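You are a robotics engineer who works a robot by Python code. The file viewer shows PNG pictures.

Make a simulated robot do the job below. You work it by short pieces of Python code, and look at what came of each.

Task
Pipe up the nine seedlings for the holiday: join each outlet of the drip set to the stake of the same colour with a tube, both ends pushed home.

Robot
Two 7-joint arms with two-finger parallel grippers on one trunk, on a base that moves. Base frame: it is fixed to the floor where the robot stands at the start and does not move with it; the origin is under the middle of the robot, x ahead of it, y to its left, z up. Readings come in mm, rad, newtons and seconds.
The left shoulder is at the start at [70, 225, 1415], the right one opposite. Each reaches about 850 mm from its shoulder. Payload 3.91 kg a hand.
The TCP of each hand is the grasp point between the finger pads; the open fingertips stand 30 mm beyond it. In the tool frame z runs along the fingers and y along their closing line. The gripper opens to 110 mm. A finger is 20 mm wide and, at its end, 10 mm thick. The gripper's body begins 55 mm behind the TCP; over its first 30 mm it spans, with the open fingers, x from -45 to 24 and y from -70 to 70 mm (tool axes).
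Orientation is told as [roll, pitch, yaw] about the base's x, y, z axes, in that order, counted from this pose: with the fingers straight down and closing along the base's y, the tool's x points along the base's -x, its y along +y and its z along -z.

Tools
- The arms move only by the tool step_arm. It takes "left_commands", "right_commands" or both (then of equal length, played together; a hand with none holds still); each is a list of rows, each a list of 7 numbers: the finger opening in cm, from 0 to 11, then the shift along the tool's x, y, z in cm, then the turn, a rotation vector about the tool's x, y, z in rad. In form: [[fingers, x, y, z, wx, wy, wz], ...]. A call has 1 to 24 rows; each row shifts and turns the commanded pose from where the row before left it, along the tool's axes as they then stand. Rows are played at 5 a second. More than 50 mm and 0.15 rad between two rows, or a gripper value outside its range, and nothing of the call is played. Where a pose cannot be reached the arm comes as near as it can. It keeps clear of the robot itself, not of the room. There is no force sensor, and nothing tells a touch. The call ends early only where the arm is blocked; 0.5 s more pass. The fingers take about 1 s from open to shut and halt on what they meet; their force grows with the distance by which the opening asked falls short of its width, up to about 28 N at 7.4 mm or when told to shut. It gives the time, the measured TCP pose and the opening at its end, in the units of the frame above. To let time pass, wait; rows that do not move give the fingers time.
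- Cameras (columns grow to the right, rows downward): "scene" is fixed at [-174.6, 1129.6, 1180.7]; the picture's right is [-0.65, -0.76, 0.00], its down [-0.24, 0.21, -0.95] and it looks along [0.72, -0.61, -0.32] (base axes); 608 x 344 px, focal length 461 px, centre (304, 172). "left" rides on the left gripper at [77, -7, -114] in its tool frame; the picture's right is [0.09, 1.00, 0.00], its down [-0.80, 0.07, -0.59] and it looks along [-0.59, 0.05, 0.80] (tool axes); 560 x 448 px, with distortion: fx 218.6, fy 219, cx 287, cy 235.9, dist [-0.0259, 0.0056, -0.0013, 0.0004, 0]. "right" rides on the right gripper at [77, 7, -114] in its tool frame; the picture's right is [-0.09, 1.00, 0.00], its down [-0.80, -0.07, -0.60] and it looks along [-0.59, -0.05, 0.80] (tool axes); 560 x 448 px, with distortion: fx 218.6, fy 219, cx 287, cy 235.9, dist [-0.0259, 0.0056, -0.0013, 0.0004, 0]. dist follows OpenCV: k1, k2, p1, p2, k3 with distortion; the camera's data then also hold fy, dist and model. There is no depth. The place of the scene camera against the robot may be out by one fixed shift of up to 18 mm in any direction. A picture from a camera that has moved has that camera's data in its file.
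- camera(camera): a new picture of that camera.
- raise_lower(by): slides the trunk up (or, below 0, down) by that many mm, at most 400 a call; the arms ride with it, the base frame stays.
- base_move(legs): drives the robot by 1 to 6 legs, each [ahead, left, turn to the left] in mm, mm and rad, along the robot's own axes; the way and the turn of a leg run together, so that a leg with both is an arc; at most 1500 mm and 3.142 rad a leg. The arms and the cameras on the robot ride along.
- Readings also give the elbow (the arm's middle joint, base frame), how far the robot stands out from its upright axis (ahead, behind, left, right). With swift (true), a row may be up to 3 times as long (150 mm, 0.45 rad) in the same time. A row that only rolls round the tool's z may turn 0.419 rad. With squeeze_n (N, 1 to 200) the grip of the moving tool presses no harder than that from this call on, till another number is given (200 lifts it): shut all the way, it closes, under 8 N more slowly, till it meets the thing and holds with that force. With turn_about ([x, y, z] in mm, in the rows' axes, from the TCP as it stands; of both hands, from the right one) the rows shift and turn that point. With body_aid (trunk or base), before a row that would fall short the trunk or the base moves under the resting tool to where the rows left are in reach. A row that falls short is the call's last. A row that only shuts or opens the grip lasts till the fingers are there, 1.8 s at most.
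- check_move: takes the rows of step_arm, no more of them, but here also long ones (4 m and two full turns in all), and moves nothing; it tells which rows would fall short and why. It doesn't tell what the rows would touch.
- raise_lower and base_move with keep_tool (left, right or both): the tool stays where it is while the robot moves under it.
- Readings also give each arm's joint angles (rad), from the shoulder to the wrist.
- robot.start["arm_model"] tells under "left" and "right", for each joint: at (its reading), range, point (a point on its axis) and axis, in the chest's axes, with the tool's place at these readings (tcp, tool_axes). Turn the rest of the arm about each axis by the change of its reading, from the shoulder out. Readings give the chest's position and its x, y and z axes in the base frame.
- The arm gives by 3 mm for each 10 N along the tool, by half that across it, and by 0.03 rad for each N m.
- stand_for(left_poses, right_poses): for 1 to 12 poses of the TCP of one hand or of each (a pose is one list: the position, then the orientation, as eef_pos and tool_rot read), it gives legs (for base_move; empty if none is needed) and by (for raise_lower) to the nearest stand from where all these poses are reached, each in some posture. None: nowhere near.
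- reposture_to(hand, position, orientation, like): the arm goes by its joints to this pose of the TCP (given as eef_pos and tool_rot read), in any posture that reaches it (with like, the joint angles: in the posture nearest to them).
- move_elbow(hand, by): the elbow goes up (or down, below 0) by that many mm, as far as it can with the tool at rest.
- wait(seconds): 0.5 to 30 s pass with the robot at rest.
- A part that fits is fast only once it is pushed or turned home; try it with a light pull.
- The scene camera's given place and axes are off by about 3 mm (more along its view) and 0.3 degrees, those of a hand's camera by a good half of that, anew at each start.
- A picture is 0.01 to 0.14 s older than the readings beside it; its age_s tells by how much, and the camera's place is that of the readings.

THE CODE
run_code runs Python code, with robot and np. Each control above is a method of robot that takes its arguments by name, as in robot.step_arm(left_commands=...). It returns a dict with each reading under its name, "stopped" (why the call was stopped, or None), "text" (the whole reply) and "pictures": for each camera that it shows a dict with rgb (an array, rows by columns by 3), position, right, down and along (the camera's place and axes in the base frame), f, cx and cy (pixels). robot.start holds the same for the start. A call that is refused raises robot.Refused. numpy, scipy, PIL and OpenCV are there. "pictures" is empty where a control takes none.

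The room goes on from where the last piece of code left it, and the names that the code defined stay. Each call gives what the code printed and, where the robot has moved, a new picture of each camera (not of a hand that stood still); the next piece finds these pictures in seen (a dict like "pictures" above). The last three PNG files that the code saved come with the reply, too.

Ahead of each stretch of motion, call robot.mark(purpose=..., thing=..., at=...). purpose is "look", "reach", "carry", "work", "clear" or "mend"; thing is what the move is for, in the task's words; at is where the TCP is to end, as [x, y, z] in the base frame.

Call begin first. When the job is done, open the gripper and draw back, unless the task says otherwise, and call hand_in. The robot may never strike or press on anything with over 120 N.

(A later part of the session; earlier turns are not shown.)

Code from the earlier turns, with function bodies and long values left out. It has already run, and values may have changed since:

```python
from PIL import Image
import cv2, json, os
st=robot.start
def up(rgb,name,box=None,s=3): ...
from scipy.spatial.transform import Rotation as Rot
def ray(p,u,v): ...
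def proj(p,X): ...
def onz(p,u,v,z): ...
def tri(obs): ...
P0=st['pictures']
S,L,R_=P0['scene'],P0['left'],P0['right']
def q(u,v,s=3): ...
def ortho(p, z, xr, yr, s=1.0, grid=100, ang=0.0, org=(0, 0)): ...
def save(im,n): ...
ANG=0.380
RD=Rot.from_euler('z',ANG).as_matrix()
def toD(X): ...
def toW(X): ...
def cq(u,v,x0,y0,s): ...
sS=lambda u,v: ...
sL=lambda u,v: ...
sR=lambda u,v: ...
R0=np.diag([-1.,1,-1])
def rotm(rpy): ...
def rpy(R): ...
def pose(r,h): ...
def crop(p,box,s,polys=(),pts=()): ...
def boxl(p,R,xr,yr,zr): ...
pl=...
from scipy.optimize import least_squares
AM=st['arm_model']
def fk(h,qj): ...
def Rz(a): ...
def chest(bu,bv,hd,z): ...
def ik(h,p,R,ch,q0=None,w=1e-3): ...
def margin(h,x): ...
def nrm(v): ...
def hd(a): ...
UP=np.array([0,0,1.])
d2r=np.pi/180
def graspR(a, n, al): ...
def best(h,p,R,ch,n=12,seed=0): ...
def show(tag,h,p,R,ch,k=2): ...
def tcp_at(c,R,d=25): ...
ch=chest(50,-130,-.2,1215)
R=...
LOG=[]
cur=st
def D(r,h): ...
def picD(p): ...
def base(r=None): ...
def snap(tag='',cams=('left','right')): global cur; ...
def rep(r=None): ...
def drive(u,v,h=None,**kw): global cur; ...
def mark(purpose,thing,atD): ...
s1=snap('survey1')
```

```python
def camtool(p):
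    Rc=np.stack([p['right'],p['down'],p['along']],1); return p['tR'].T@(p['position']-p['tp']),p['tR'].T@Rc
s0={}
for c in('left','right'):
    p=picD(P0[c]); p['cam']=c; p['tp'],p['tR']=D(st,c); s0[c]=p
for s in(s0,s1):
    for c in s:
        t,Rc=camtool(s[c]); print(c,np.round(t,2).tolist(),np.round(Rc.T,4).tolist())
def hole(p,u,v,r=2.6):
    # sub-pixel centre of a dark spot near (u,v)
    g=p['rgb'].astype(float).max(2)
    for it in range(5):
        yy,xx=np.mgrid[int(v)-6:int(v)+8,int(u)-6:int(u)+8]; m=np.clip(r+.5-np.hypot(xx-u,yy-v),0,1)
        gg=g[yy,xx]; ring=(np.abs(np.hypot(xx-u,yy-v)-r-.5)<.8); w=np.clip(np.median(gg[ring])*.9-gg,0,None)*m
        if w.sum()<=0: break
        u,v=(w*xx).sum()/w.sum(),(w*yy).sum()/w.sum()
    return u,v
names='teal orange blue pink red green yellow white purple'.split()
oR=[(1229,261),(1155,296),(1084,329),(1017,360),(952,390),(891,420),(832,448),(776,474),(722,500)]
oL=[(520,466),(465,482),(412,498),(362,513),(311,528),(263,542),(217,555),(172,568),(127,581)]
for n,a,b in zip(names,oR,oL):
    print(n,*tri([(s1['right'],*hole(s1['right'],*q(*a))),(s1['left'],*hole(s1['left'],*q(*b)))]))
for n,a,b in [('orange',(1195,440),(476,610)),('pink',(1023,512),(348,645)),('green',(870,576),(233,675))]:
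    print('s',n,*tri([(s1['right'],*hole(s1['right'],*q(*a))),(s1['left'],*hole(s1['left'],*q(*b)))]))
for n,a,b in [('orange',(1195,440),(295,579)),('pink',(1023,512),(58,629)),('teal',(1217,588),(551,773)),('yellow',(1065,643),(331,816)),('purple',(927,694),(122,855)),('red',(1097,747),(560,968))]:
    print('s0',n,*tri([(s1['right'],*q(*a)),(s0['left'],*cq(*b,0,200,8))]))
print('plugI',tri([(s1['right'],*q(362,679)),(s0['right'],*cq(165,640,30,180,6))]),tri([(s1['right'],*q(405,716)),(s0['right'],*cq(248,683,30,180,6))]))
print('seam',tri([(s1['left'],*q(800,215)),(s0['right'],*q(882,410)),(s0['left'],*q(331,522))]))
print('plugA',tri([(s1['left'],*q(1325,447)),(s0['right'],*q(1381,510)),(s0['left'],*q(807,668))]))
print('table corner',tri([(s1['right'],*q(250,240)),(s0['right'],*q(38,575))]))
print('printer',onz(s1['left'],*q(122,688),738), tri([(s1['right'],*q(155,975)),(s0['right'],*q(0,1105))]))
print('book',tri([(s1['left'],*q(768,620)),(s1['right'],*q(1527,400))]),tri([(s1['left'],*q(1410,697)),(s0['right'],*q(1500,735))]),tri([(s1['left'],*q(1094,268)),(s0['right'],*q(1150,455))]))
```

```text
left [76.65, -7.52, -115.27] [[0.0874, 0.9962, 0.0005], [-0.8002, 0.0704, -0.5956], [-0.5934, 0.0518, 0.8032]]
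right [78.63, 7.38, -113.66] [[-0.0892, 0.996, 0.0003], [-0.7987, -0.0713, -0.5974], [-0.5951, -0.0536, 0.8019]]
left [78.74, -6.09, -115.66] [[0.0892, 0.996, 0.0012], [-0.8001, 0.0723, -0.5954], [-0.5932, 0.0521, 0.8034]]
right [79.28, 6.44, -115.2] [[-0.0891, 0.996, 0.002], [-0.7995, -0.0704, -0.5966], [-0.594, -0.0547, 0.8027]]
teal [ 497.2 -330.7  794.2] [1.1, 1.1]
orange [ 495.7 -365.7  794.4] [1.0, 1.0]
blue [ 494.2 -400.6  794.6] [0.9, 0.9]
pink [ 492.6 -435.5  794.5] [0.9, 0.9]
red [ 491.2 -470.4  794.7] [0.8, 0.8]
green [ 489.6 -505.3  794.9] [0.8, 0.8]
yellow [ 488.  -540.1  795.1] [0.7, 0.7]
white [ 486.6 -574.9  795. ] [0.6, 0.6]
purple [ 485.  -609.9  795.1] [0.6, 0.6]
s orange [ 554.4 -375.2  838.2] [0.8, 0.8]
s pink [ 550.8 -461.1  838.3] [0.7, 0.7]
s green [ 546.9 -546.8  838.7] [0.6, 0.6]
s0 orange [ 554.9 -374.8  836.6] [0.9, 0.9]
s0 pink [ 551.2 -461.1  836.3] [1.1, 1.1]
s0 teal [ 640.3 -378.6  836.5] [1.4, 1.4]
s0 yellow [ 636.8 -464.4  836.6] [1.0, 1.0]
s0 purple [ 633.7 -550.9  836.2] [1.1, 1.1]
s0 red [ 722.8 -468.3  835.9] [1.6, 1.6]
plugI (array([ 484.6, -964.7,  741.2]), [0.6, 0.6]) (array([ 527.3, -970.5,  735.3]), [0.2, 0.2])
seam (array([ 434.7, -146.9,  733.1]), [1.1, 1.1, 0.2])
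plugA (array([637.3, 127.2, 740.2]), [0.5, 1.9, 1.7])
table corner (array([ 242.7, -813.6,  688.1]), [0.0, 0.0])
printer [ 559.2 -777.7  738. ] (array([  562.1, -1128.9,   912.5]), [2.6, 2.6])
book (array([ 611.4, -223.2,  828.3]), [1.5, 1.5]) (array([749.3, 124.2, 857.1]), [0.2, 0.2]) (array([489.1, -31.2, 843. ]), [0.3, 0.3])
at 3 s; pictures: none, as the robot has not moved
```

```python
from scipy.interpolate import PchipInterpolator, CubicSpline
from scipy.spatial.transform import RotationSpline, Slerp
GR={'left':11.,'right':11.}
def dense(h,wps,start=None,n=400):
    # wps: list of (t,p,R,grip or None); t in (0,1]
    p0,Rs=start if start else D(cur,h)
    ts=[0.];ps=[p0];Rl=[Rs];gs=[GR[h]]
    for t,p,R,g in wps:
        ts.append(t);ps.append(np.array(ps[-1] if p is None else p,float));Rl.append(Rl[-1] if R is None else R);gs.append(gs[-1] if g is None else g)
    if ts[-1]<1: ts.append(1.);ps.append(ps[-1]);Rl.append(Rl[-1]);gs.append(gs[-1])
    T=np.linspace(0,1,n); P=PchipInterpolator(ts,np.array(ps))(T)
    qs=Rot.from_matrix(np.array(Rl)).as_quat()
    for i in range(1,len(qs)):
        if qs[i]@qs[i-1]<0: qs[i]*=-1
    Q=PchipInterpolator(ts,qs)(T)
    return P,Rot.from_quat(Q),np.interp(T,ts,gs)
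def plan(left=None,right=None,v=42.,w=.13,ramp=2.,minrows=1,starts={}):
    ds={h:dense(h,x,starts.get(h)) for h,x in(('left',left),('right',right)) if x}
    c=np.zeros(399)
    for P,Rr,G in ds.values():
        c=np.maximum(c,np.linalg.norm(np.diff(P,axis=0),axis=1)/v); c=np.maximum(c,(Rr[:-1].inv()*Rr[1:]).magnitude()/w)
    c=np.maximum(c,.25*c.mean()+1e-9); S_=np.r_[0,np.cumsum(c)]; tot=S_[-1]
    N=max(minrows,1)
    while True:
        k=np.arange(N)+1.; prof=np.minimum(1,np.minimum(k,N+1-k)/(ramp+1))
        if prof.sum()>=tot: break
        N+=1
    s=np.r_[0,np.cumsum(prof)]/prof.sum()*tot; idx=np.interp(s,S_,np.arange(400))
    out={};poses={}
    for h,(P,Rr,G) in ds.items():
        Pk=np.stack([np.interp(idx,np.arange(400),P[:,i]) for i in range(3)],1); Rk=Slerp(np.arange(400),Rr)(np.clip(idx,0,399)).as_matrix(); Gk=np.interp(idx,np.arange(400),G)
        out[h+'_commands']=[[float(np.clip(Gk[i+1],0,11)),*map(float,Rk[i].T@(Pk[i+1]-Pk[i])/10),*map(float,Rot.from_matrix(Rk[i].T@Rk[i+1]).as_rotvec())] for i in range(N)]
        poses[h]=(Pk,Rk)
    return out,poses
def merge(rows,k):
    o=[]
    for i in range(0,len(rows),k):
        p=np.zeros(3);R=np.eye(3)
        for r in rows[i:i+k]: p=p+R@np.array(r[1:4]); R=R@Rot.from_rotvec(r[4:]).as_matrix()
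        o.append([r[0],*map(float,p),*map(float,Rot.from_matrix(R).as_rotvec())])
    return o
def chk(pl):
    rows=pl[0]; N=len(next(iter(rows.values()))); k=int(np.ceil(N/24))
    r=robot.check_move(**{h:merge(x,k) for h,x in rows.items()}); print('rows',N,'|',r['text'][:900]); return r
def run(pl,**kw):
    global cur
    rows=pl[0]; N=len(next(iter(rows.values()))); k=int(np.ceil(N/24)); m=int(np.ceil(N/k))
    for i in range(0,N,m):
        cur=robot.step_arm(**{h:x[i:i+m] for h,x in rows.items()},**kw)
        for h,x in rows.items(): GR[h[:-9]]=x[i:i+m][-1][0]
        extra=[l for l in cur['text'].split('\n') if not any(l.startswith(s) for s in('clock','left_','right_','trunk travel','robot x','stands out','chest'))]
        if extra: print('TEXT',extra)
        if cur['stopped']: print('STOPPED',cur['stopped']); return False
    for h,(Pk,Rk) in pl[1].items():
        p,R=D(cur,h); e=p-Pk[-1]; a=Rot.from_matrix(R@Rk[-1].T).magnitude()
        if np.linalg.norm(e)>3.5 or a>.02: print('off',h,e,round(a,3))
    return True
mark('reach','tube at the right of the drip set',[484,-950,770])
cur=robot.raise_lower(by=-200,keep_tool='both'); rep()
nI=nrm([-np.sin(6*d2r),0,np.cos(6*d2r)])
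RI=graspR(hd(-88*d2r),nI,84*d2r)
cI=np.array([484.6,-963,741.])
pl=plan(right=[(.6,[462,-820,960],graspR(hd(-70*d2r),nI,86*d2r),6),(1,tcp_at(cI,RI)-RI[:,2]*70,RI,3.0)])
chk(pl)
```

```text
left [ 525.6 -138.4 1049.4] z [-0.  0. -1.] w 110.2 q [0.44, 1.463, -0.723, 2.047, -1.363, -0.215, 2.084] el [ 353.7   83.6 1374.8]
right [ 480.3 -514.5 1053.3] z [-0.  0. -1.] w 109.7 q [0.239, -0.129, -0.576, 1.693, 0.061, -1.962, 0.531] el [ 146.2 -584.2 1124.4]
base [61.056, -365.845, -0.381] chest z 1409.7 stopped None t 3.6
rows 15 | every row is in reach
at 4 s; pictures: scene
```

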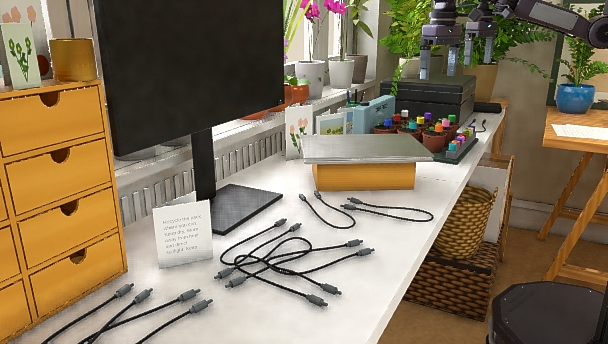

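```python
print(cur['text'][:400])
pl2=plan(right=[(.5,[462,-820,960],graspR(hd(-70*d2r),nI,86*d2r),6),(.85,tcp_at(cI,RI)-RI[:,2]*70,RI,3.0),(1,tcp_at(cI,RI),RI,3)])
chk(pl2)
for z in(1410,1310,1260,1215):
    ch=chest(61,-366,-.381,z); print(z)
    show('pick','right',tcp_at(cI,RI),RI,ch,1)
    R=graspR(-UP,hd(np.pi),84*d2r); show('o purple','right',tcp_at([485,-610,808],R),R,ch,1)
    show('o hold','right',tcp_at([450,-610,1150],R),R,ch,1)
    R=graspR(-UP,hd(np.pi/2),50*d2r); show('s purple','left',tcp_at([633,-551,852],R),R,ch,1)
```

```text
clock: 3.6
left_eef_pos: [539.5, 66.4, 1049.4]
left_tool_rot: [-0.001, 0.003, 0.001]
left_gripper_width: 110.2
left_joint angles: [0.44, 1.463, -0.723, 2.047, -1.363, -0.215, 2.084]
left_elbow: [297.5, 208.8, 1374.8]
right_eef_pos: [636.9, -299.6, 1053.3]
right_tool_rot: [0.0, 0.003, -0.001]
right_gripper_width: 109.7
right_joint angles: [0.239, -0.129, -0.576, 1.693, 0.061, -1.962, 0.531]
right_e
rows 16 | right hand would fall short: row 14, 15, 16 (row 14: joint 4 at its end (1 is at the shoulder); short by 16.0 mm and 0.0 rad; the last pose is in reach with the trunk moved by -200.0 mm; with body_aid the robot looks for a place from which the rows are in reach)
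1410
pick 0
o purple 11 | 0.50 q=[ 0.14  0.1  -1.07  0.58  0.8   0.57 -2.33] el=[  81. -632. 1114.]
o hold 9 | 0.26 q=[ 0.65  0.98 -1.78  2.25  1.1  -0.42 -2.63] el=[  49. -863. 1261.]
s purple 12 | 0.67 q=[ 0.97  0.32 -1.88  0.7  -0.1   0.51 -2.11] el=[ 452. -202. 1241.]
1310
pick 11 | 0.47 q=[ 0.69  0.19  0.22  0.5   0.03 -1.07  0.84] el=[ 204. -734. 1097.]
o purple 10 | 0.58 q=[ 0.16  0.49 -1.31  1.29  0.86  0.14 -2.42] el=[  36. -736. 1041.]
o hold 6 | 0.02 q=[ 1.38  0.95 -2.33  2.49  1.3  -0.73 -2.57] el=[ 117. -888. 1260.]
s purple 12 | 0.82 q=[ 1.08  0.57 -1.68  1.16 -0.36  0.31 -2.18] el=[ 474. -134. 1186.]
1260
pick 11 | 0.56 q=[ 0.73  0.41 -0.17  0.6  -0.79 -1.03  1.78] el=[ 179. -784. 1067.]
o purple 10 | 0.49 q=[ 0.15  0.6  -1.28  1.54  0.83  0.03 -2.51] el=[  21. -762. 1005.]
o hold 0
s purple 12 | 0.80 q=[ 1.22  0.65 -1.76  1.31 -0.35  0.29 -2.06] el=[ 484. -118. 1172.]
1215
pick 12 | 0.56 q=[ 0.57  0.16  0.23  0.97  0.06 -1.41  0.81] el=[ 181. -716.  977.]
o purple 10 | 0.45 q=[ 0.18  0.69 -1.3   1.72  0.83 -0.07 -2.55] el=[  17. -784.  976.]
o hold 0
s purple 8 | 0.89 q=[ 1.18  0.71 -1.55  1.4  -0.54  0.23 -2.11] el=[ 479. -101. 1126.]
at 4 s; pictures: scene
```

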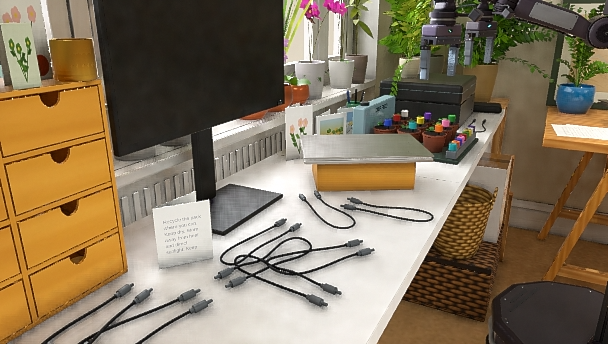

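```python
pre=tcp_at(cI,RI)-RI[:,2]*60
pl=plan(right=[(1,pre+[0,0,95],RI,3.0)])
chk(pl); run(pl); rep()
s2=snap('preI_hi')
save(crop(s2['right'],(140,60,420,290),5,pts=[cI]),'a.png')
save(ortho(s2['right'],741,(440,560),(-1010,-900),8,10),'b.png')
```

```text
rows 13 | every row is in reach
TEXT ["right joints allow a turn about the tool's z of: [4.538, -6.283]"]
left [ 524.1 -138.3 1048.5] z [-0.  0. -1.] w 110.2 q [0.436, 1.468, -0.724, 2.047, -1.356, -0.213, 2.08] el [ 355.6   81.8 1374.1]
right [ 474.7 -955.2  922.4] z [ 0.11 -0.1  -0.99] w 30.3 q [0.545, 0.113, 0.295, 0.93, 0.257, -1.323, 0.592] el [ 187.4 -696.3 1164.4]
base [61.056, -365.845, -0.381] chest z 1409.0 stopped None t 7.4
at 7 s; pictures: scene, right, a.png, b.png
```

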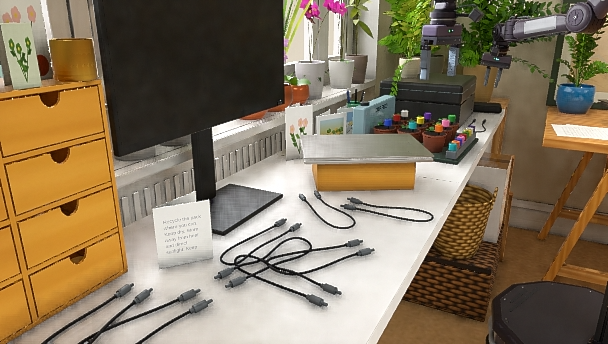

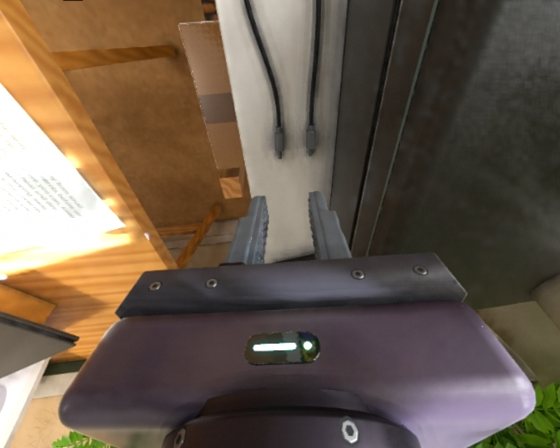

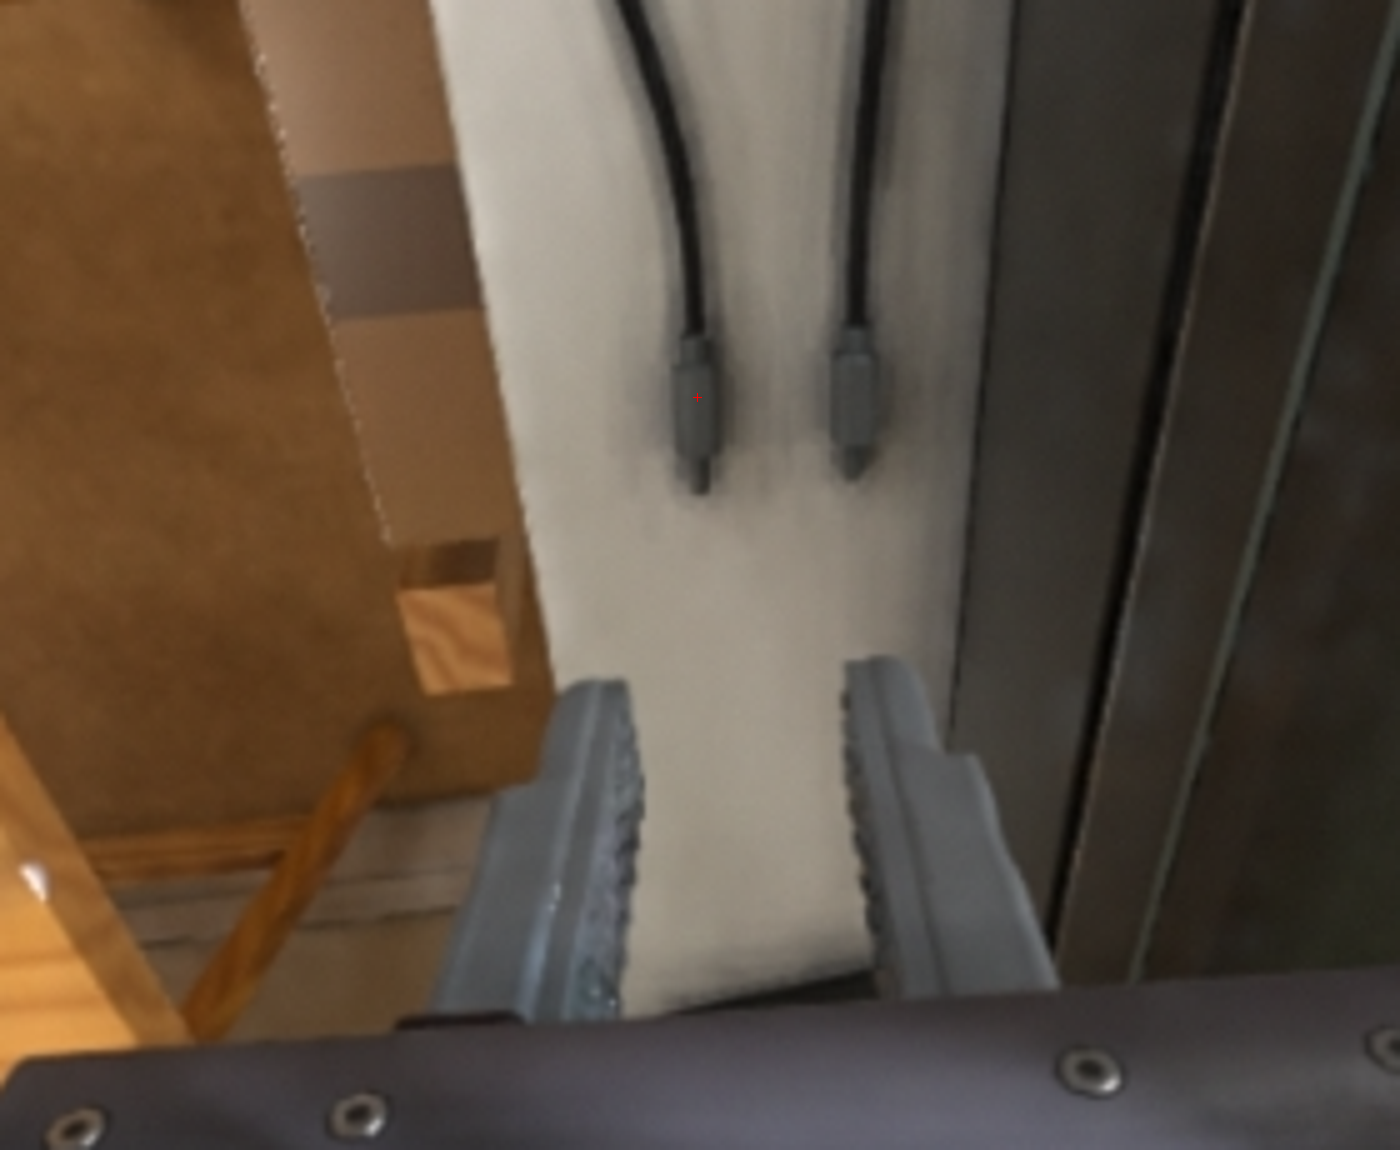

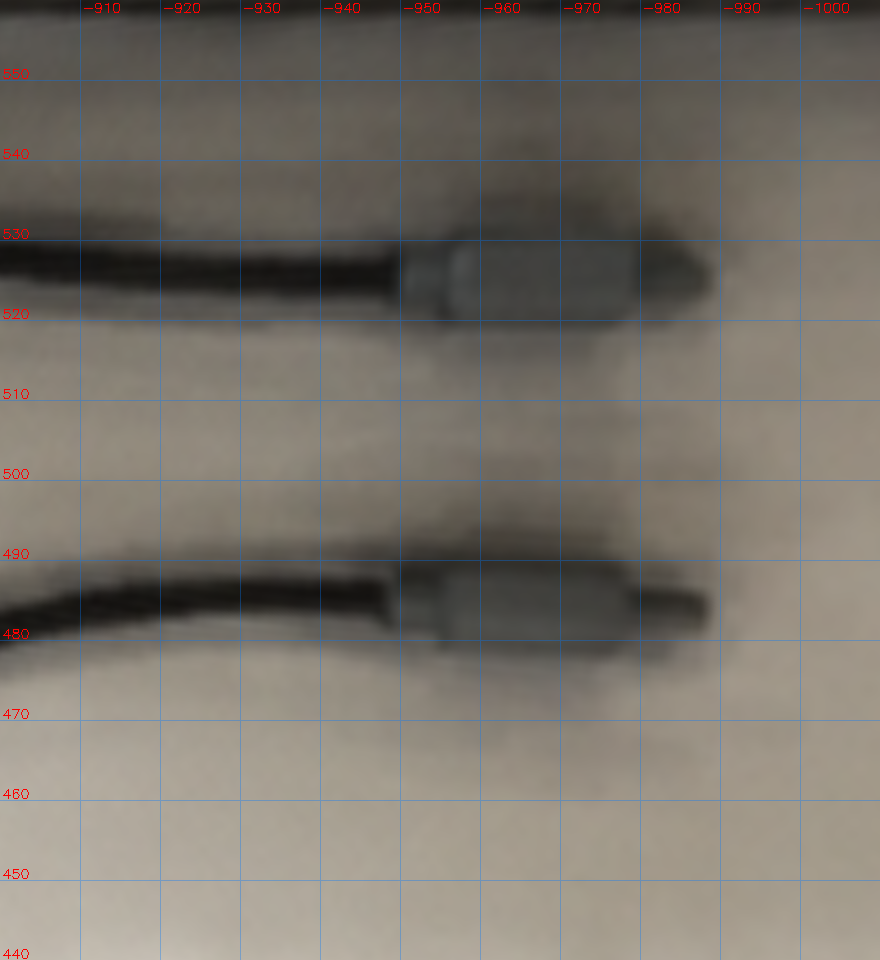

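```python
p=s2['right']
for (u,v) in [(1245,10),(1050,950),(1395,40),(1135,975)]:
    print([onz(p,*cq(u,v,140,60,5),z) for z in (835,880,912)])
cur=robot.raise_lower(by=-95); rep()
s3=snap('preI_lo')
save(crop(s3['right'],(140,60,420,290),5,pts=[cI]),'a.png')
save(ortho(s3['right'],741,(440,560),(-1010,-900),8,10),'b.png')
```

```text
[array([ 563.8, -884. ,  835. ]), array([ 541.2, -880.3,  880. ]), array([ 525.2, -877.7,  912. ])]
[array([  562.1, -1082.7,   835. ]), array([  539.9, -1033. ,   880. ]), array([ 524.2, -997.6,  912. ])]
[array([ 588.9, -888.9,  835. ]), array([ 560.5, -884.1,  880. ]), array([ 540.3, -880.7,  912. ])]
[array([  588.6, -1097.3,   835. ]), array([  560.3, -1044.2,   880. ]), array([  540.1, -1006.5,   912. ])]
left [ 524.  -139.4  953.8] z [-0.  0. -1.] w 110.2 q [0.469, 1.475, -0.749, 2.053, -1.361, -0.204, 2.086] el [ 350.5   84.5 1280.2]
right [ 474.4 -954.7  829.1] z [ 0.11 -0.1  -0.99] w 30.3 q [0.541, 0.115, 0.29, 0.944, 0.251, -1.333, 0.599] el [ 188.7 -698.2 1066.2]
base [61.056, -365.845, -0.381] chest z 1311.9 stopped None t 9.1
at 9 s; pictures: scene, right, left, a.png, b.png
```

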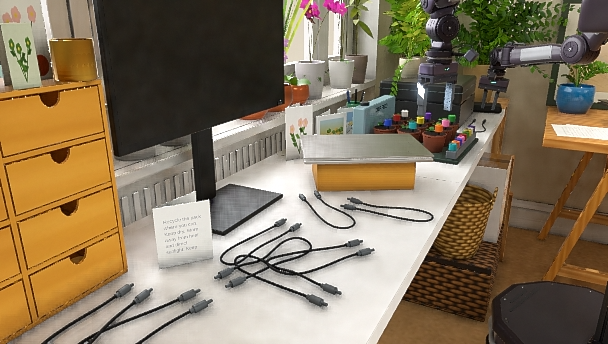

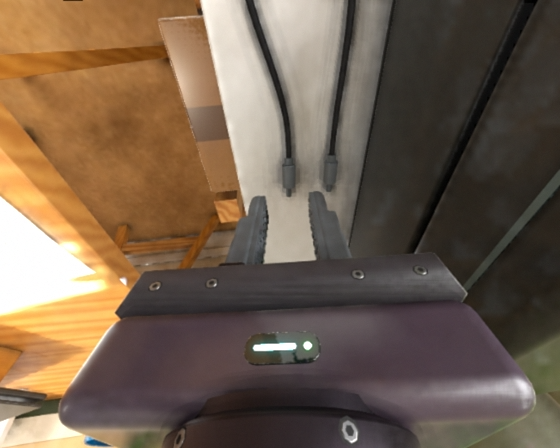

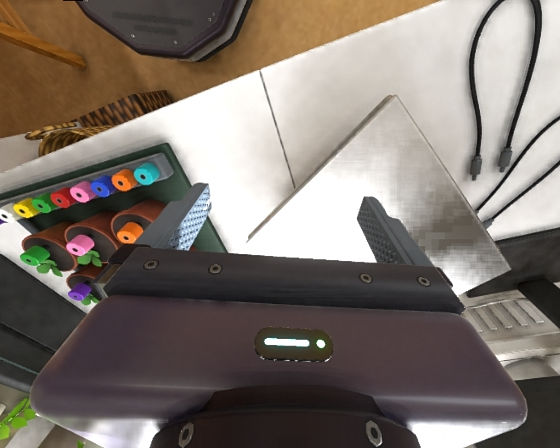

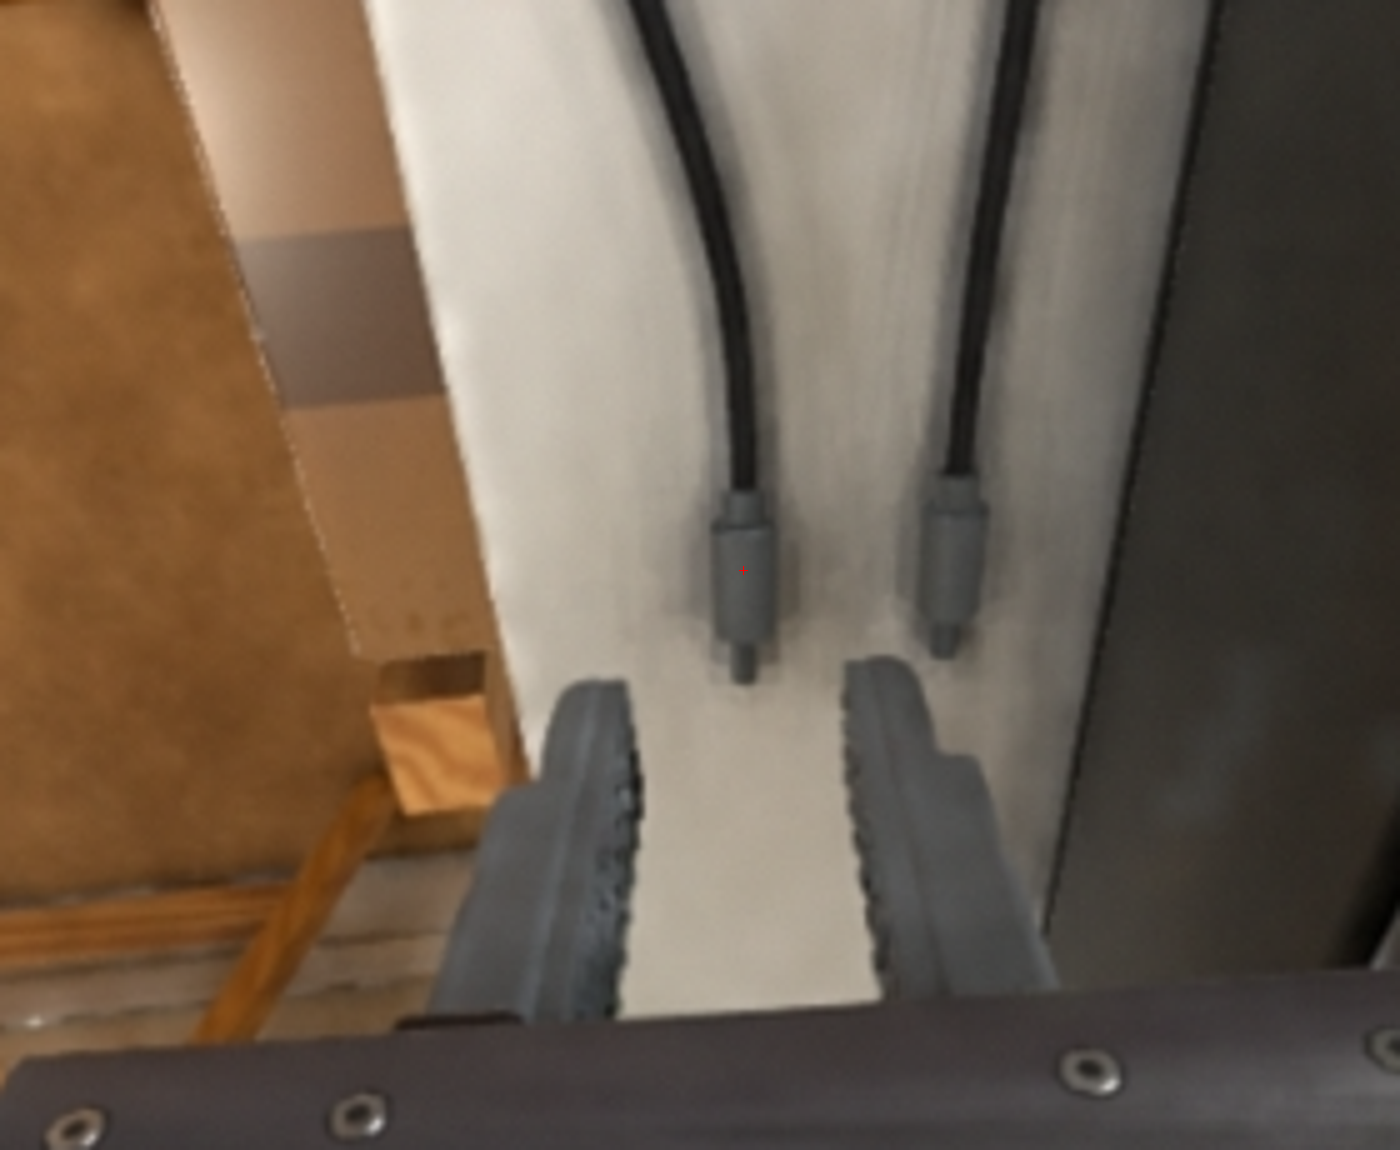

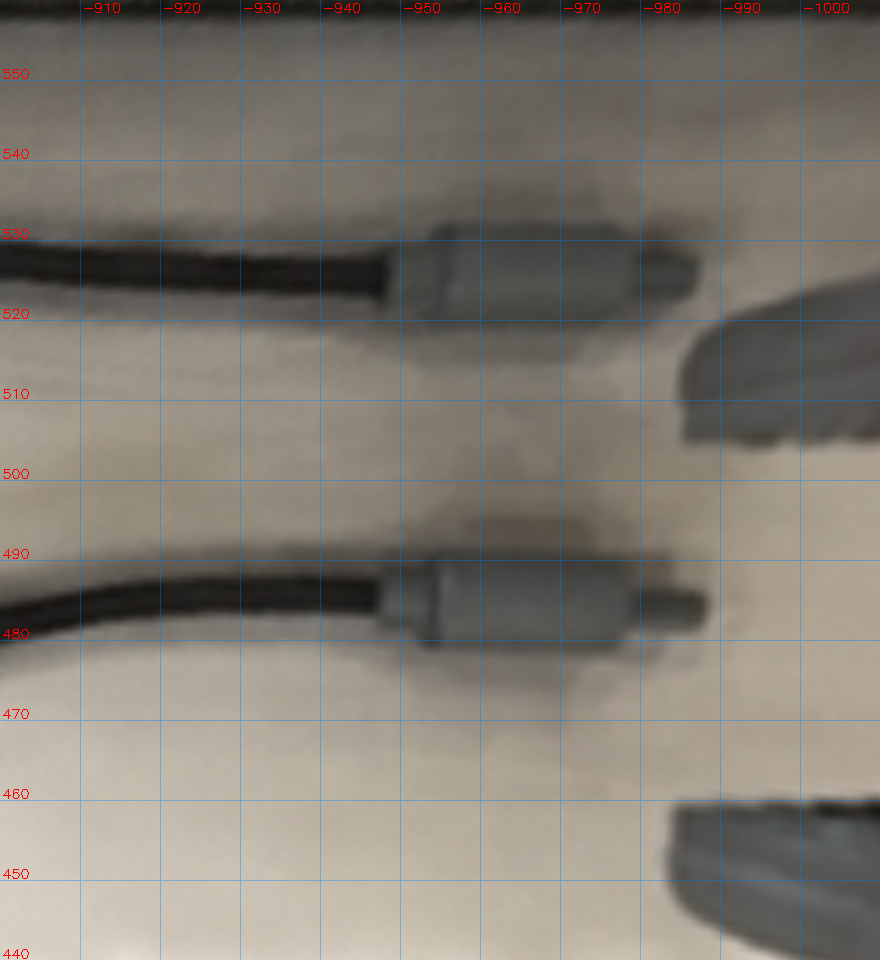

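```python
NOM={}
for c,sg in(('left',-1),('right',1)):
    al=[camtool(s[c]) for s in(s0,s1,s2,s3)]
    print(c,[np.round(a[0],1).tolist() for a in al])
    NOM[c]=(np.array([77.,7*sg,-114]),Rot.from_matrix([a[1] for a in al]).mean().as_matrix())
def toolcam(p,M=None):
    t,Rc=(M or NOM)[p['cam']]; o=dict(p); o['position']=t; o['right'],o['down'],o['along']=Rc.T; return o
def fingl(w):
    o=[]
    for s in(-1,1):
        o.append([[10,s*w/2,-50],[10,s*w/2,30],[-10,s*w/2,30],[-10,s*w/2,-50]]); o.append([[10,s*w/2,30],[10,s*(w/2+10),30],[10,s*(w/2+10),0]])
    return [np.array(x,float) for x in o]
save(crop(toolcam(s3['right']),(220,170,360,275),10,fingl(30.3)),'a.png')
save(crop(toolcam(s1['right']),(140,170,460,275),5,fingl(110)),'b.png')
save(crop(toolcam(s1['left']),(130,170,450,275),5,fingl(110)),'c.png')
```

```text
left [[76.7, -7.5, -115.3], [78.7, -6.1, -115.7], [77.3, -7.0, -113.9], [77.3, -5.8, -114.1]]
right [[78.6, 7.4, -113.7], [79.3, 6.4, -115.2], [75.6, 6.3, -115.5], [77.2, 6.2, -114.8]]
at 9 s; pictures: a.png, b.png, c.png
```

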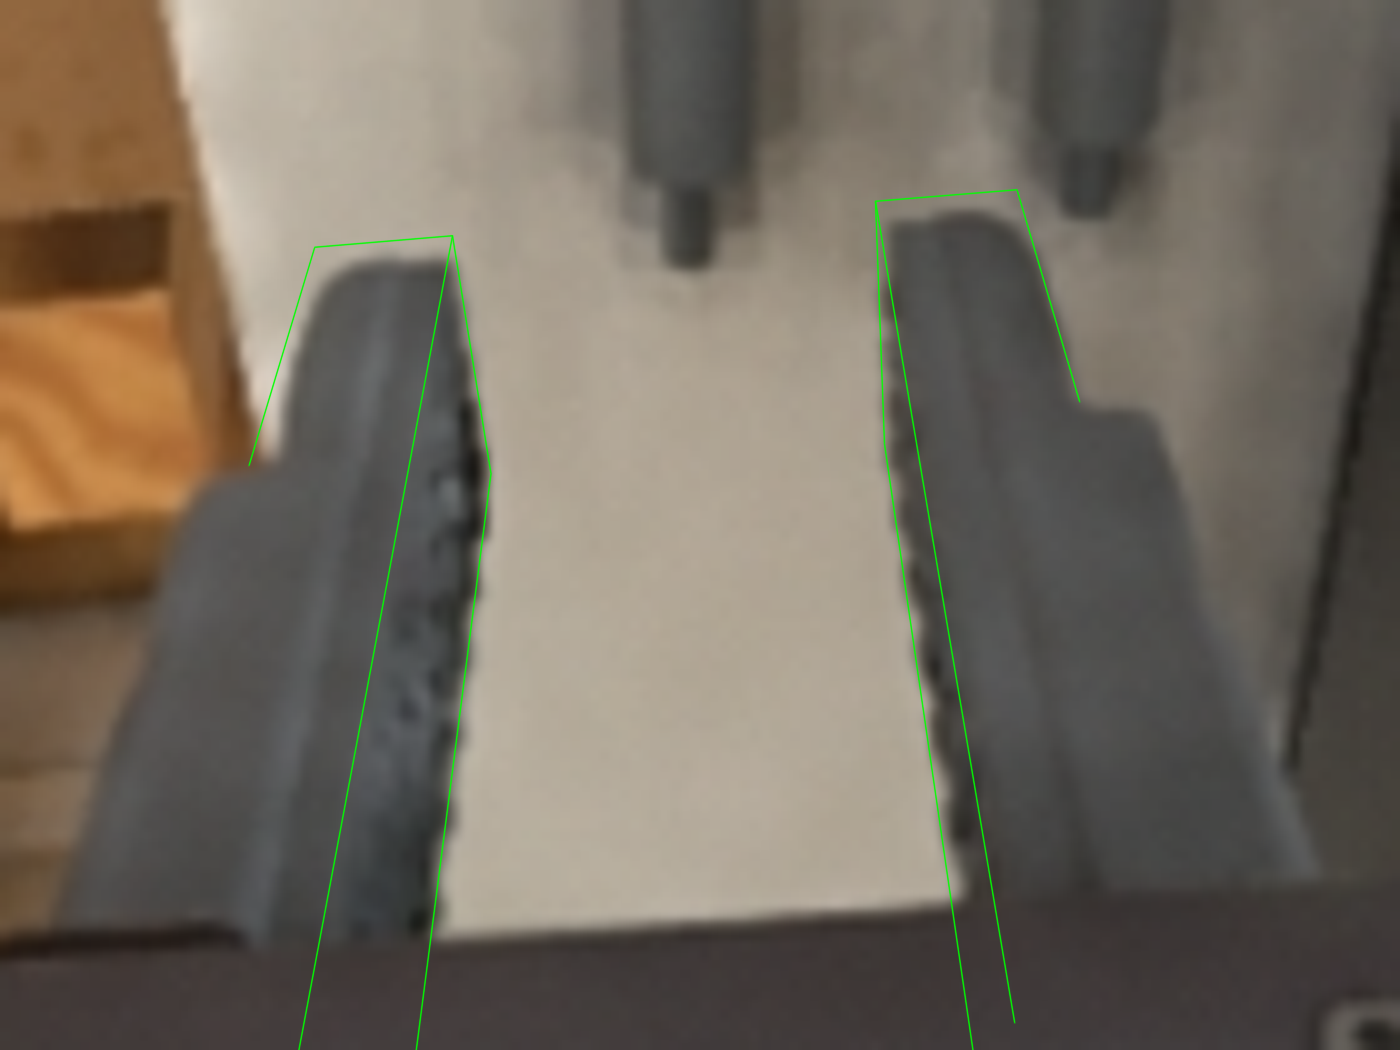

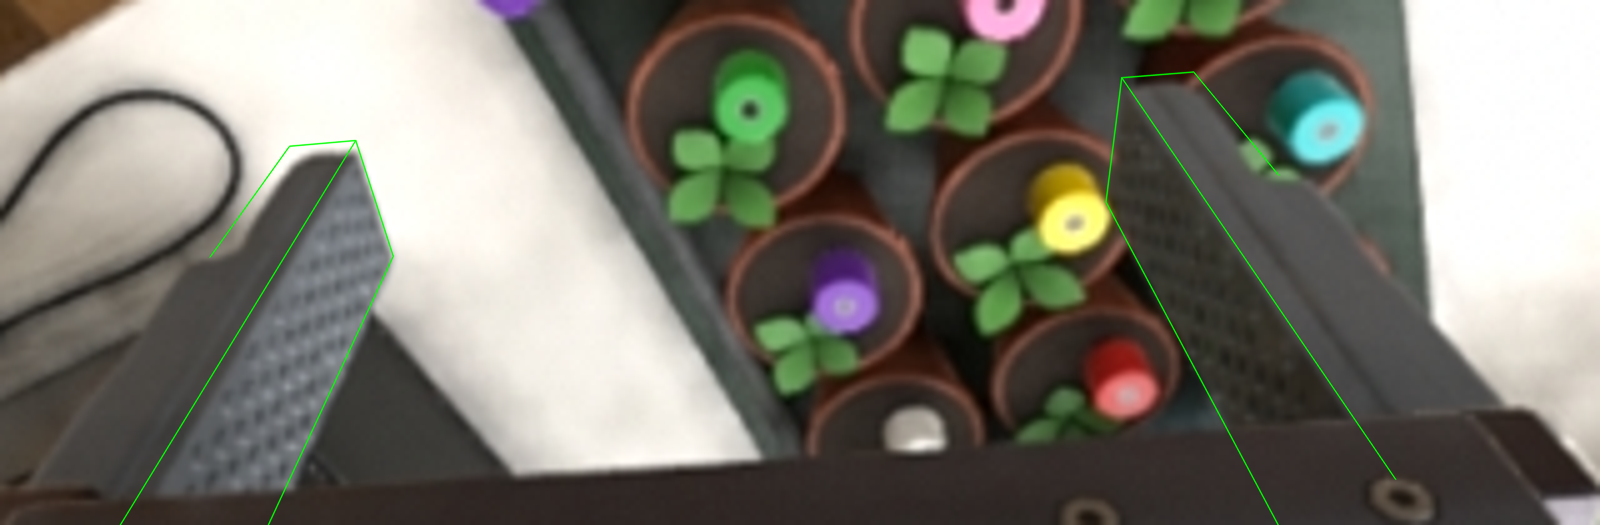

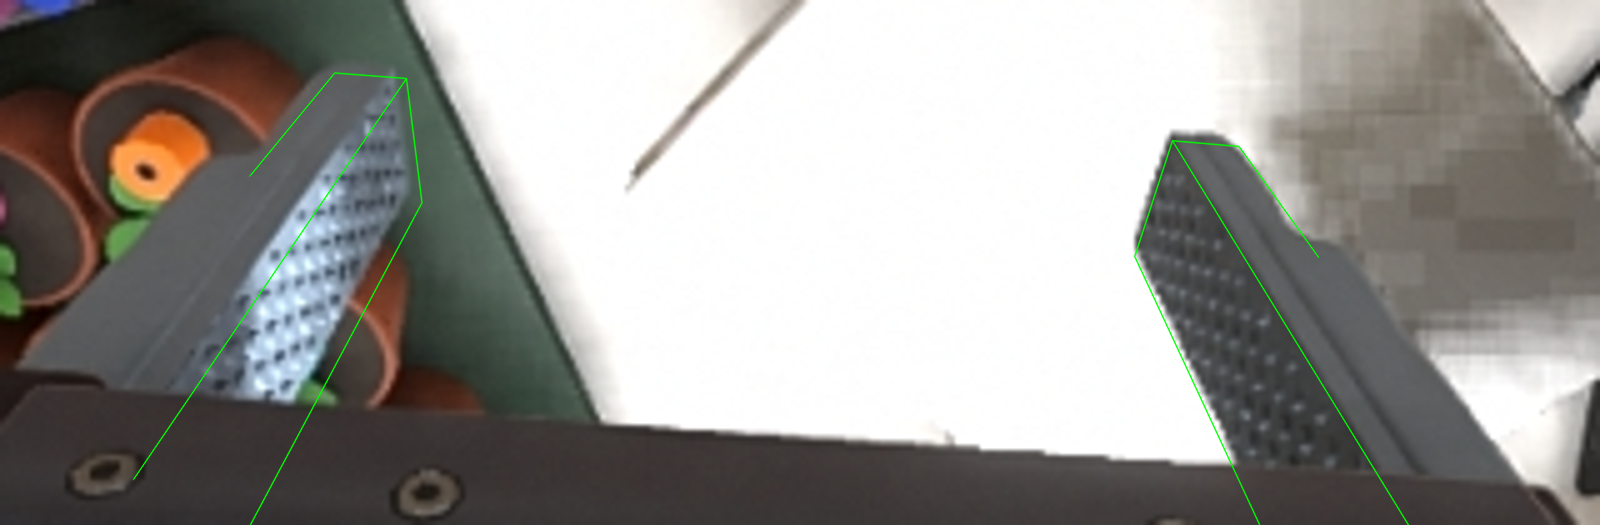

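```python
def gam(im,g=.6): return (255*(im/255.)**g).astype(np.uint8)
bx=[('right',s0,(195,190,230,235)),('right',s1,(195,190,230,235)),('right',s0,(350,178,385,223)),('left',s0,(187,176,222,221)),('left',s1,(187,176,222,221)),('left',s1,(347,190,382,235))]
ims=[gam(crop(toolcam(s[c]),b,15),.8) for c,s,b in bx]
save(np.vstack([np.hstack(ims[:3]),np.hstack(ims[3:])]),'a.png')
```

```text
at 9 s; pictures: a.png
```

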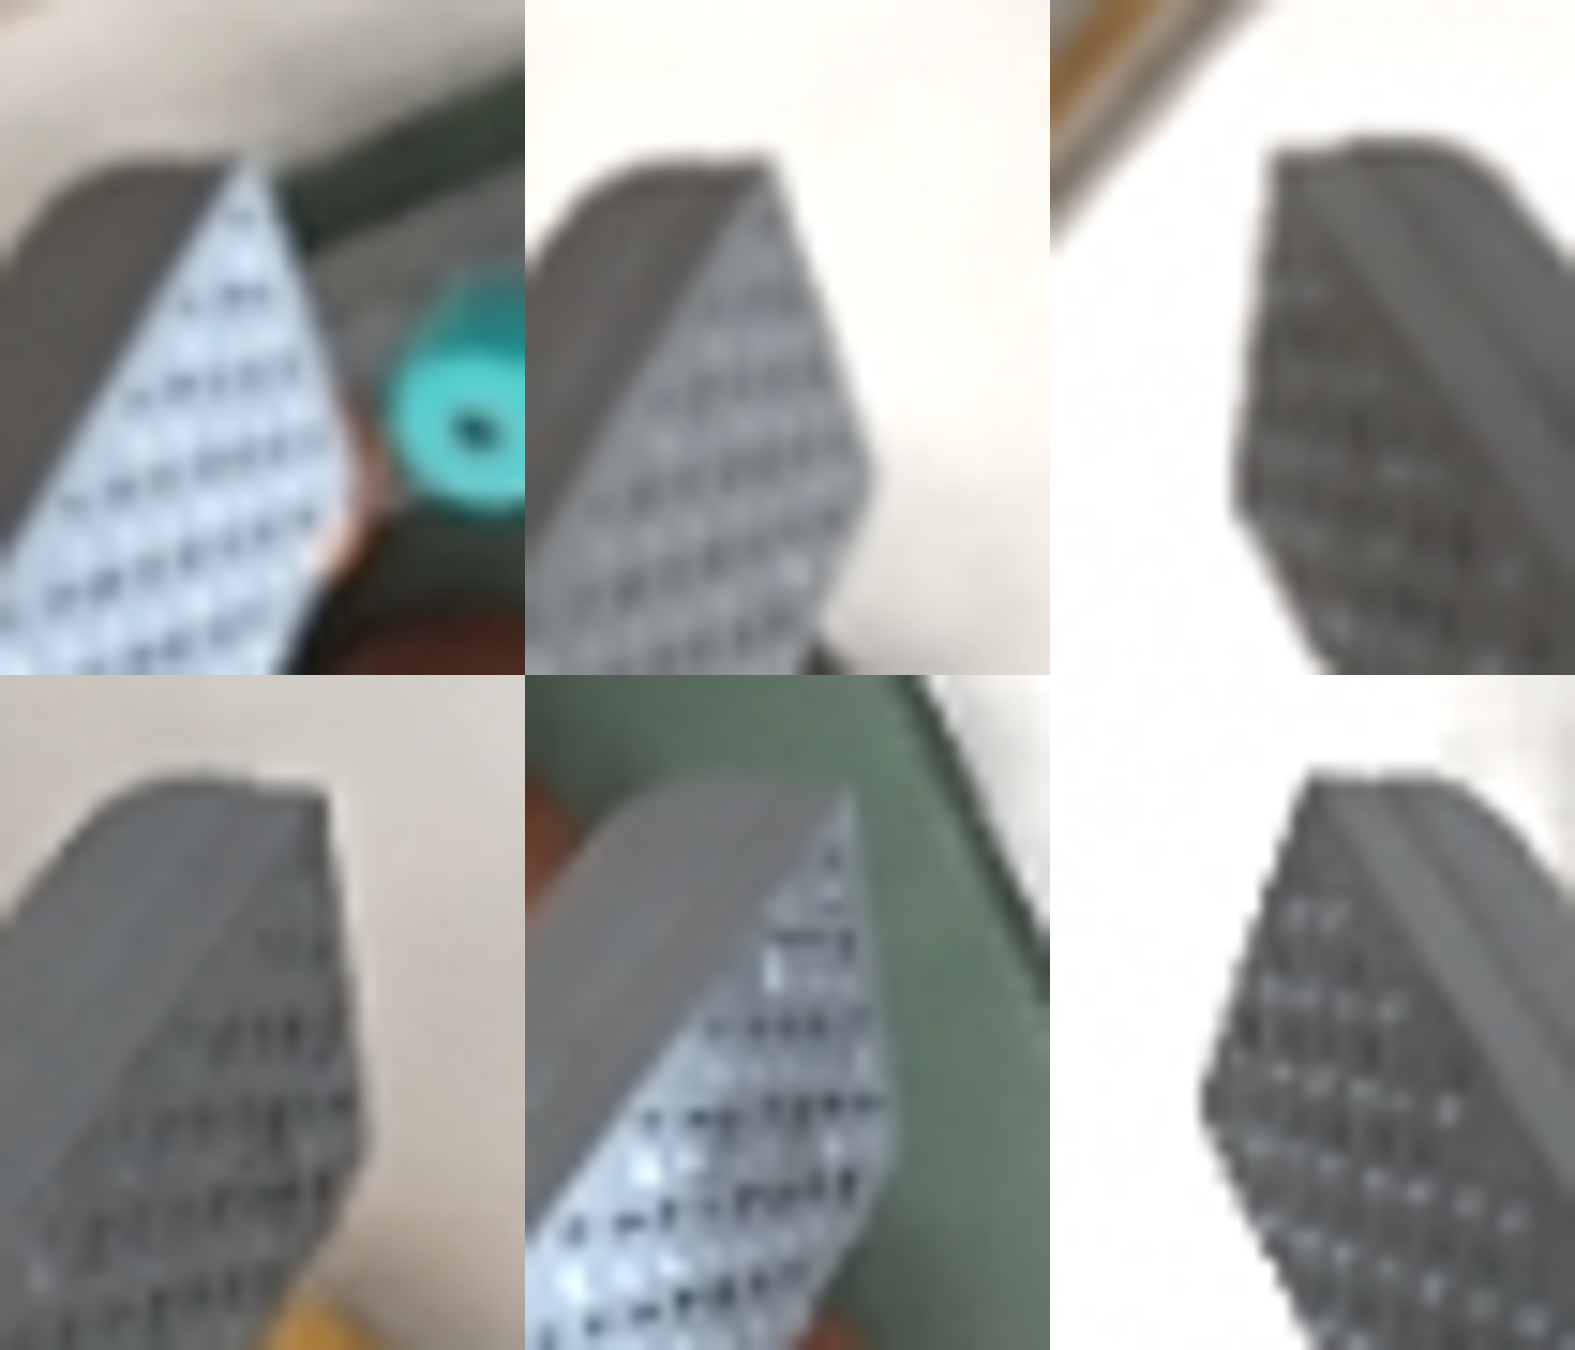

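```python
FING={'right':[((1,-1),cq(250,151,195,190,15)),((-1,-1),cq(351,487,195,190,15)),((1,1),cq(218,149,350,178,15)),((-1,1),cq(181,503,350,178,15))],
      'left':[((1,-1),cq(329,114,187,176,15)),((-1,-1),cq(374,477,187,176,15)),((1,1),cq(257,94,347,190,15)),((-1,1),cq(148,432,347,190,15))]}
GRID=dict(orange=(0,0),pink=(0,1),green=(0,2),teal=(1,0),yellow=(1,1),purple=(1,2),blue=(2,0),red=(2,1),white=(2,2))
def tray(T):
    u0,v0,a,zo,po,su,sv,zs,ps=T; eu=hd(a); ev=hd(a+np.pi/2); o={}
    for i,n in enumerate(names): o['o_'+n]=np.array([u0,v0,zo])-ev*po*(i-4)
    for n,(i,j) in GRID.items(): o['s_'+n]=np.array([u0,v0,zs])+eu*(su+ps*i)+ev*(sv-ps*(j-1))
    return o
T0=np.array([491.2,-470.4,-.0437,794.7,35,59.3,12,838,86])
def tcp_est(p):
    # tool pose from the camera's given place and from the reading
    t,Rc=NOM[p['cam']]; Rw=np.stack([p['right'],p['down'],p['along']],1); U,_,V=np.linalg.svd(Rw); R=(U@V)@Rc.T
    return p['position']-R@t,R
def withpose(p,tp,tR,M):
    t,Rc=M[p['cam']]; o=dict(p); o['position']=tp+tR@t; o['right'],o['down'],o['along']=(tR@Rc).T; return o
OBS=[]  # (picture, {name:(u,v)})
def addobs(p,d): OBS.append((p,{k:np.array(v) for k,v in d.items()}))
addobs(s1['right'],{**{'o_'+n:hole(s1['right'],*q(*a)) for n,a in zip(names,oR)},'s_orange':hole(s1['right'],*q(1195,440)),'s_pink':hole(s1['right'],*q(1023,512)),'s_green':hole(s1['right'],*q(870,576)),
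   's_teal':cq(1328,132,140,170,5),'s_yellow':cq(1075,223,140,170,5),'s_purple':cq(845,307,140,170,5),'s_red':cq(1128,395,140,170,5)})
addobs(s1['left'],{**{'o_'+n:hole(s1['left'],*q(*a)) for n,a in zip(names,oL)},'s_orange':hole(s1['left'],*q(476,610)),'s_pink':hole(s1['left'],*q(348,645)),'s_green':hole(s1['left'],*q(233,675))})
addobs(s0['left'],{**{'o_'+n:cq(*a,0,200,8) for n,a in dict(teal=(364,286),orange=(264,309),blue=(168,333),pink=(72,356)).items()},**{'s_'+n:cq(*a,0,200,8) for n,a in dict(orange=(295,579),pink=(58,629),teal=(551,773),yellow=(331,816),purple=(122,855),red=(560,968),white=(361,1000)).items()}})
addobs(s0['right'],{**{'o_'+n:cq(*a,30,180,6) for n,a in dict(teal=(1181,232),yellow=(716,427),white=(648,455),purple=(584,484)).items()},'s_orange':cq(1146,477,30,180,6)})
p=s3['left']; TR=tray(T0)
addobs(p,{k:hole(p,*proj(p,TR[k])) for k in['o_teal','o_orange','o_blue','o_pink','o_red','o_green','o_yellow','s_pink','s_green']})
def bundle(verbose=True):
    global MNT,TT,TR
    n=len(OBS); est=[tcp_est(p) for p,_ in OBS]
    def un(x):
        M={c:(NOM[c][0]+x[6*i:6*i+3],Rot.from_rotvec(x[6*i+3:6*i+6]/1000).as_matrix()@NOM[c][1]) for i,c in enumerate(('left','right'))}
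        return M,T0+x[12:21]*np.array([1,1,.001,1,1,1,1,1,1]),x[21],x[22:].reshape(n,6)
    def f(x,parts=False):
        M,T,hw,dp=un(x); tr=tray(T); r=[x[[0,1,2,6,7,8]]/1.2,x[[3,4,5,9,10,11]]/2.5,[hw/.5]]; px=[]
        for (p,ob),(tp,tR),d in zip(OBS,est,dp):
            tp2=tp+d[:3]; tR2=Rot.from_rotvec(d[3:]/1000).as_matrix()@tR; pp=withpose(p,tp2,tR2,M)
            e=proj(pp,np.array([tr[k] for k in ob]))-np.array(list(ob.values())); px.append(e); r+= [e.ravel()/.2,d[:3]/.7,(tp2-p['tp'])/.7,d[3:]/1.,Rot.from_matrix(tR2@p['tR'].T).as_rotvec()*1000/1.]
        fe=[]
        for c in FING:
            pp=toolcam(s0[c],M)
            for (sx,sy),uv in FING[c]: fe.append(proj(pp,[sx*(9.6+hw),sy*55,30])-np.array(uv))
        r.append(np.ravel(fe)/.4)
        return (px,fe) if parts else np.concatenate(r)
    s=least_squares(f,np.zeros(22+6*n),loss='soft_l1',f_scale=2); MNT,TT,hw,dp=un(s.x); TR=tray(TT); px,fe=f(s.x,True)
    if verbose:
        print('mount',np.round(s.x[:12],2).tolist(),'hw',round(hw,2)); print('tray',np.round(TT,3).tolist())
        for (p,ob),e,d,(tp,tR) in zip(OBS,px,dp,est): print(p['cam'],len(ob),'rms %.2f'%np.sqrt((e**2).mean()),'vs cam',d,'vs read',tp+d[:3]-p['tp'])
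        print('fingers',np.round(fe,1).tolist())
bundle()
def fix(p):
    tp,tR=tcp_est(p); tp=(tp+p['tp'])/2; tR=Rot.from_matrix([tR,p['tR']]).mean().as_matrix()
    o=withpose(p,tp,tR,MNT); o['tp'],o['tR']=tp,tR; return o
F=fix
print('seam',tri([(F(s1['left']),*q(800,215)),(F(s0['right']),*q(882,410)),(F(s0['left']),*q(331,522)),(F(s3['left']),260.5,70.5)]))
print('plugA',tri([(F(s1['left']),*q(1325,447)),(F(s0['right']),*q(1381,510)),(F(s0['left']),*q(807,668)),(F(s3['left']),476.5,163.5)]))
print('plugI',tri([(F(s1['right']),*q(362,679)),(F(s3['right']),*cq(744,585,140,60,5)),(F(s2['right']),*cq(697,408,140,60,5))]))
print('tipI',tri([(F(s1['right']),*q(341,689)),(F(s3['right']),*cq(744,680,140,60,5)),(F(s2['right']),*cq(701,490,140,60,5))]))
```

```text
mount [-1.73, 1.12, 1.18, -0.42, -3.67, 0.78, 0.93, -0.25, 1.06, -0.46, -0.79, 0.09] hw -0.03
tray [493.263, -470.076, -0.044, 792.545, 34.996, 59.003, 12.053, 836.38, 85.994]
right 16 rms 0.06 vs cam [ 1.8  0.1 -0.6  0.6 -0.   0.4] vs read [-0.5  0.2  0.7]
left 12 rms 0.05 vs cam [ 0.4 -0.4 -1.5  0.7  0.  -1.3] vs read [-0.8  1.2  0.2]
left 11 rms 0.13 vs cam [-0.   0.5 -0.2 -0.7 -0.3 -0. ] vs read [ 0.2 -0.1  1. ]
right 5 rms 0.10 vs cam [ 0.4 -0.8  0.1  0.1  1.2  0.1] vs read [-0.8  0.1 -0. ]
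left 9 rms 0.08 vs cam [-0.1 -0.9 -0.  -0.3  0.4  1.1] vs read [0.  0.2 0.1]
fingers [[-0.2, 0.2], [0.3, -0.1], [0.3, -0.2], [-0.3, -0.1], [0.0, 0.1], [0.2, 0.1], [-0.1, -0.0], [-0.1, -0.0]]
seam (array([ 437.5, -147.6,  729.5]), [1.5, 2.4, 0.8, 1.0])
plugA (array([639.7, 127.5, 738.5]), [2.2, 0.2, 0.4, 1.9])
plugI (array([ 484.8, -965.5,  738.7]), [0.2, 0.6, 0.4])
tipI (array([ 483.5, -985.6,  741.6]), [0.6, 0.2, 0.4])
at 9 s; pictures: none, as the robot has not moved
```

```python
# plug frame: c = centre of the body, a = nozzle direction
PL=dict(rb=6.,hb=11.,rn=2.5,ln=10.,rc=4.,lc=6.)
def circ(c,a,r,n=40):
    a=nrm(a); e=nrm(np.cross(a,[.3,.5,.8])); f=np.cross(a,e); t=np.linspace(0,2*np.pi,n+1)
    return c+r*(np.cos(t)[:,None]*e+np.sin(t)[:,None]*f)
def cyls(c,a):
    a=nrm(a); h=PL['hb']; return [(c-a*h,c+a*h,PL['rb']),(c+a*h,c+a*(h+PL['ln']),PL['rn']),(c-a*(h+PL['lc']),c-a*h,PL['rc'])]
def plugl(p,c,a):
    o=[]; a=nrm(a)
    for A,B,r in cyls(np.array(c,float),a):
        d=A-p['position']; s=nrm(np.cross(a,d)); o+=[circ(A,a,r),circ(B,a,r),np.array([A+s*r,B+s*r]),np.array([A-s*r,B-s*r])]
    return o
def zoom(p,X,half=30,s=12,polys=(),pts=(),g=.75,both=True):
    u,v=proj(p,X); b=(int(u)-half,int(v)-half,int(u)+half,int(v)+half)
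    pp=dict(p); pp['rgb']=gam(p['rgb'],g); im=crop(pp,b,s,polys,pts)
    return np.vstack([crop(pp,b,s),im]) if both else im
cI=np.array([484.8,-965.5,738.7]); aI=hd(-92*d2r)
save(np.hstack([zoom(F(s['right']),cI,h,sc,plugl(F(s['right']),cI,aI)) for s,h,sc in((s3,30,10),(s2,25,12),(s1,15,20))]),'a.png')
```

```text
at 9 s; pictures: a.png
```

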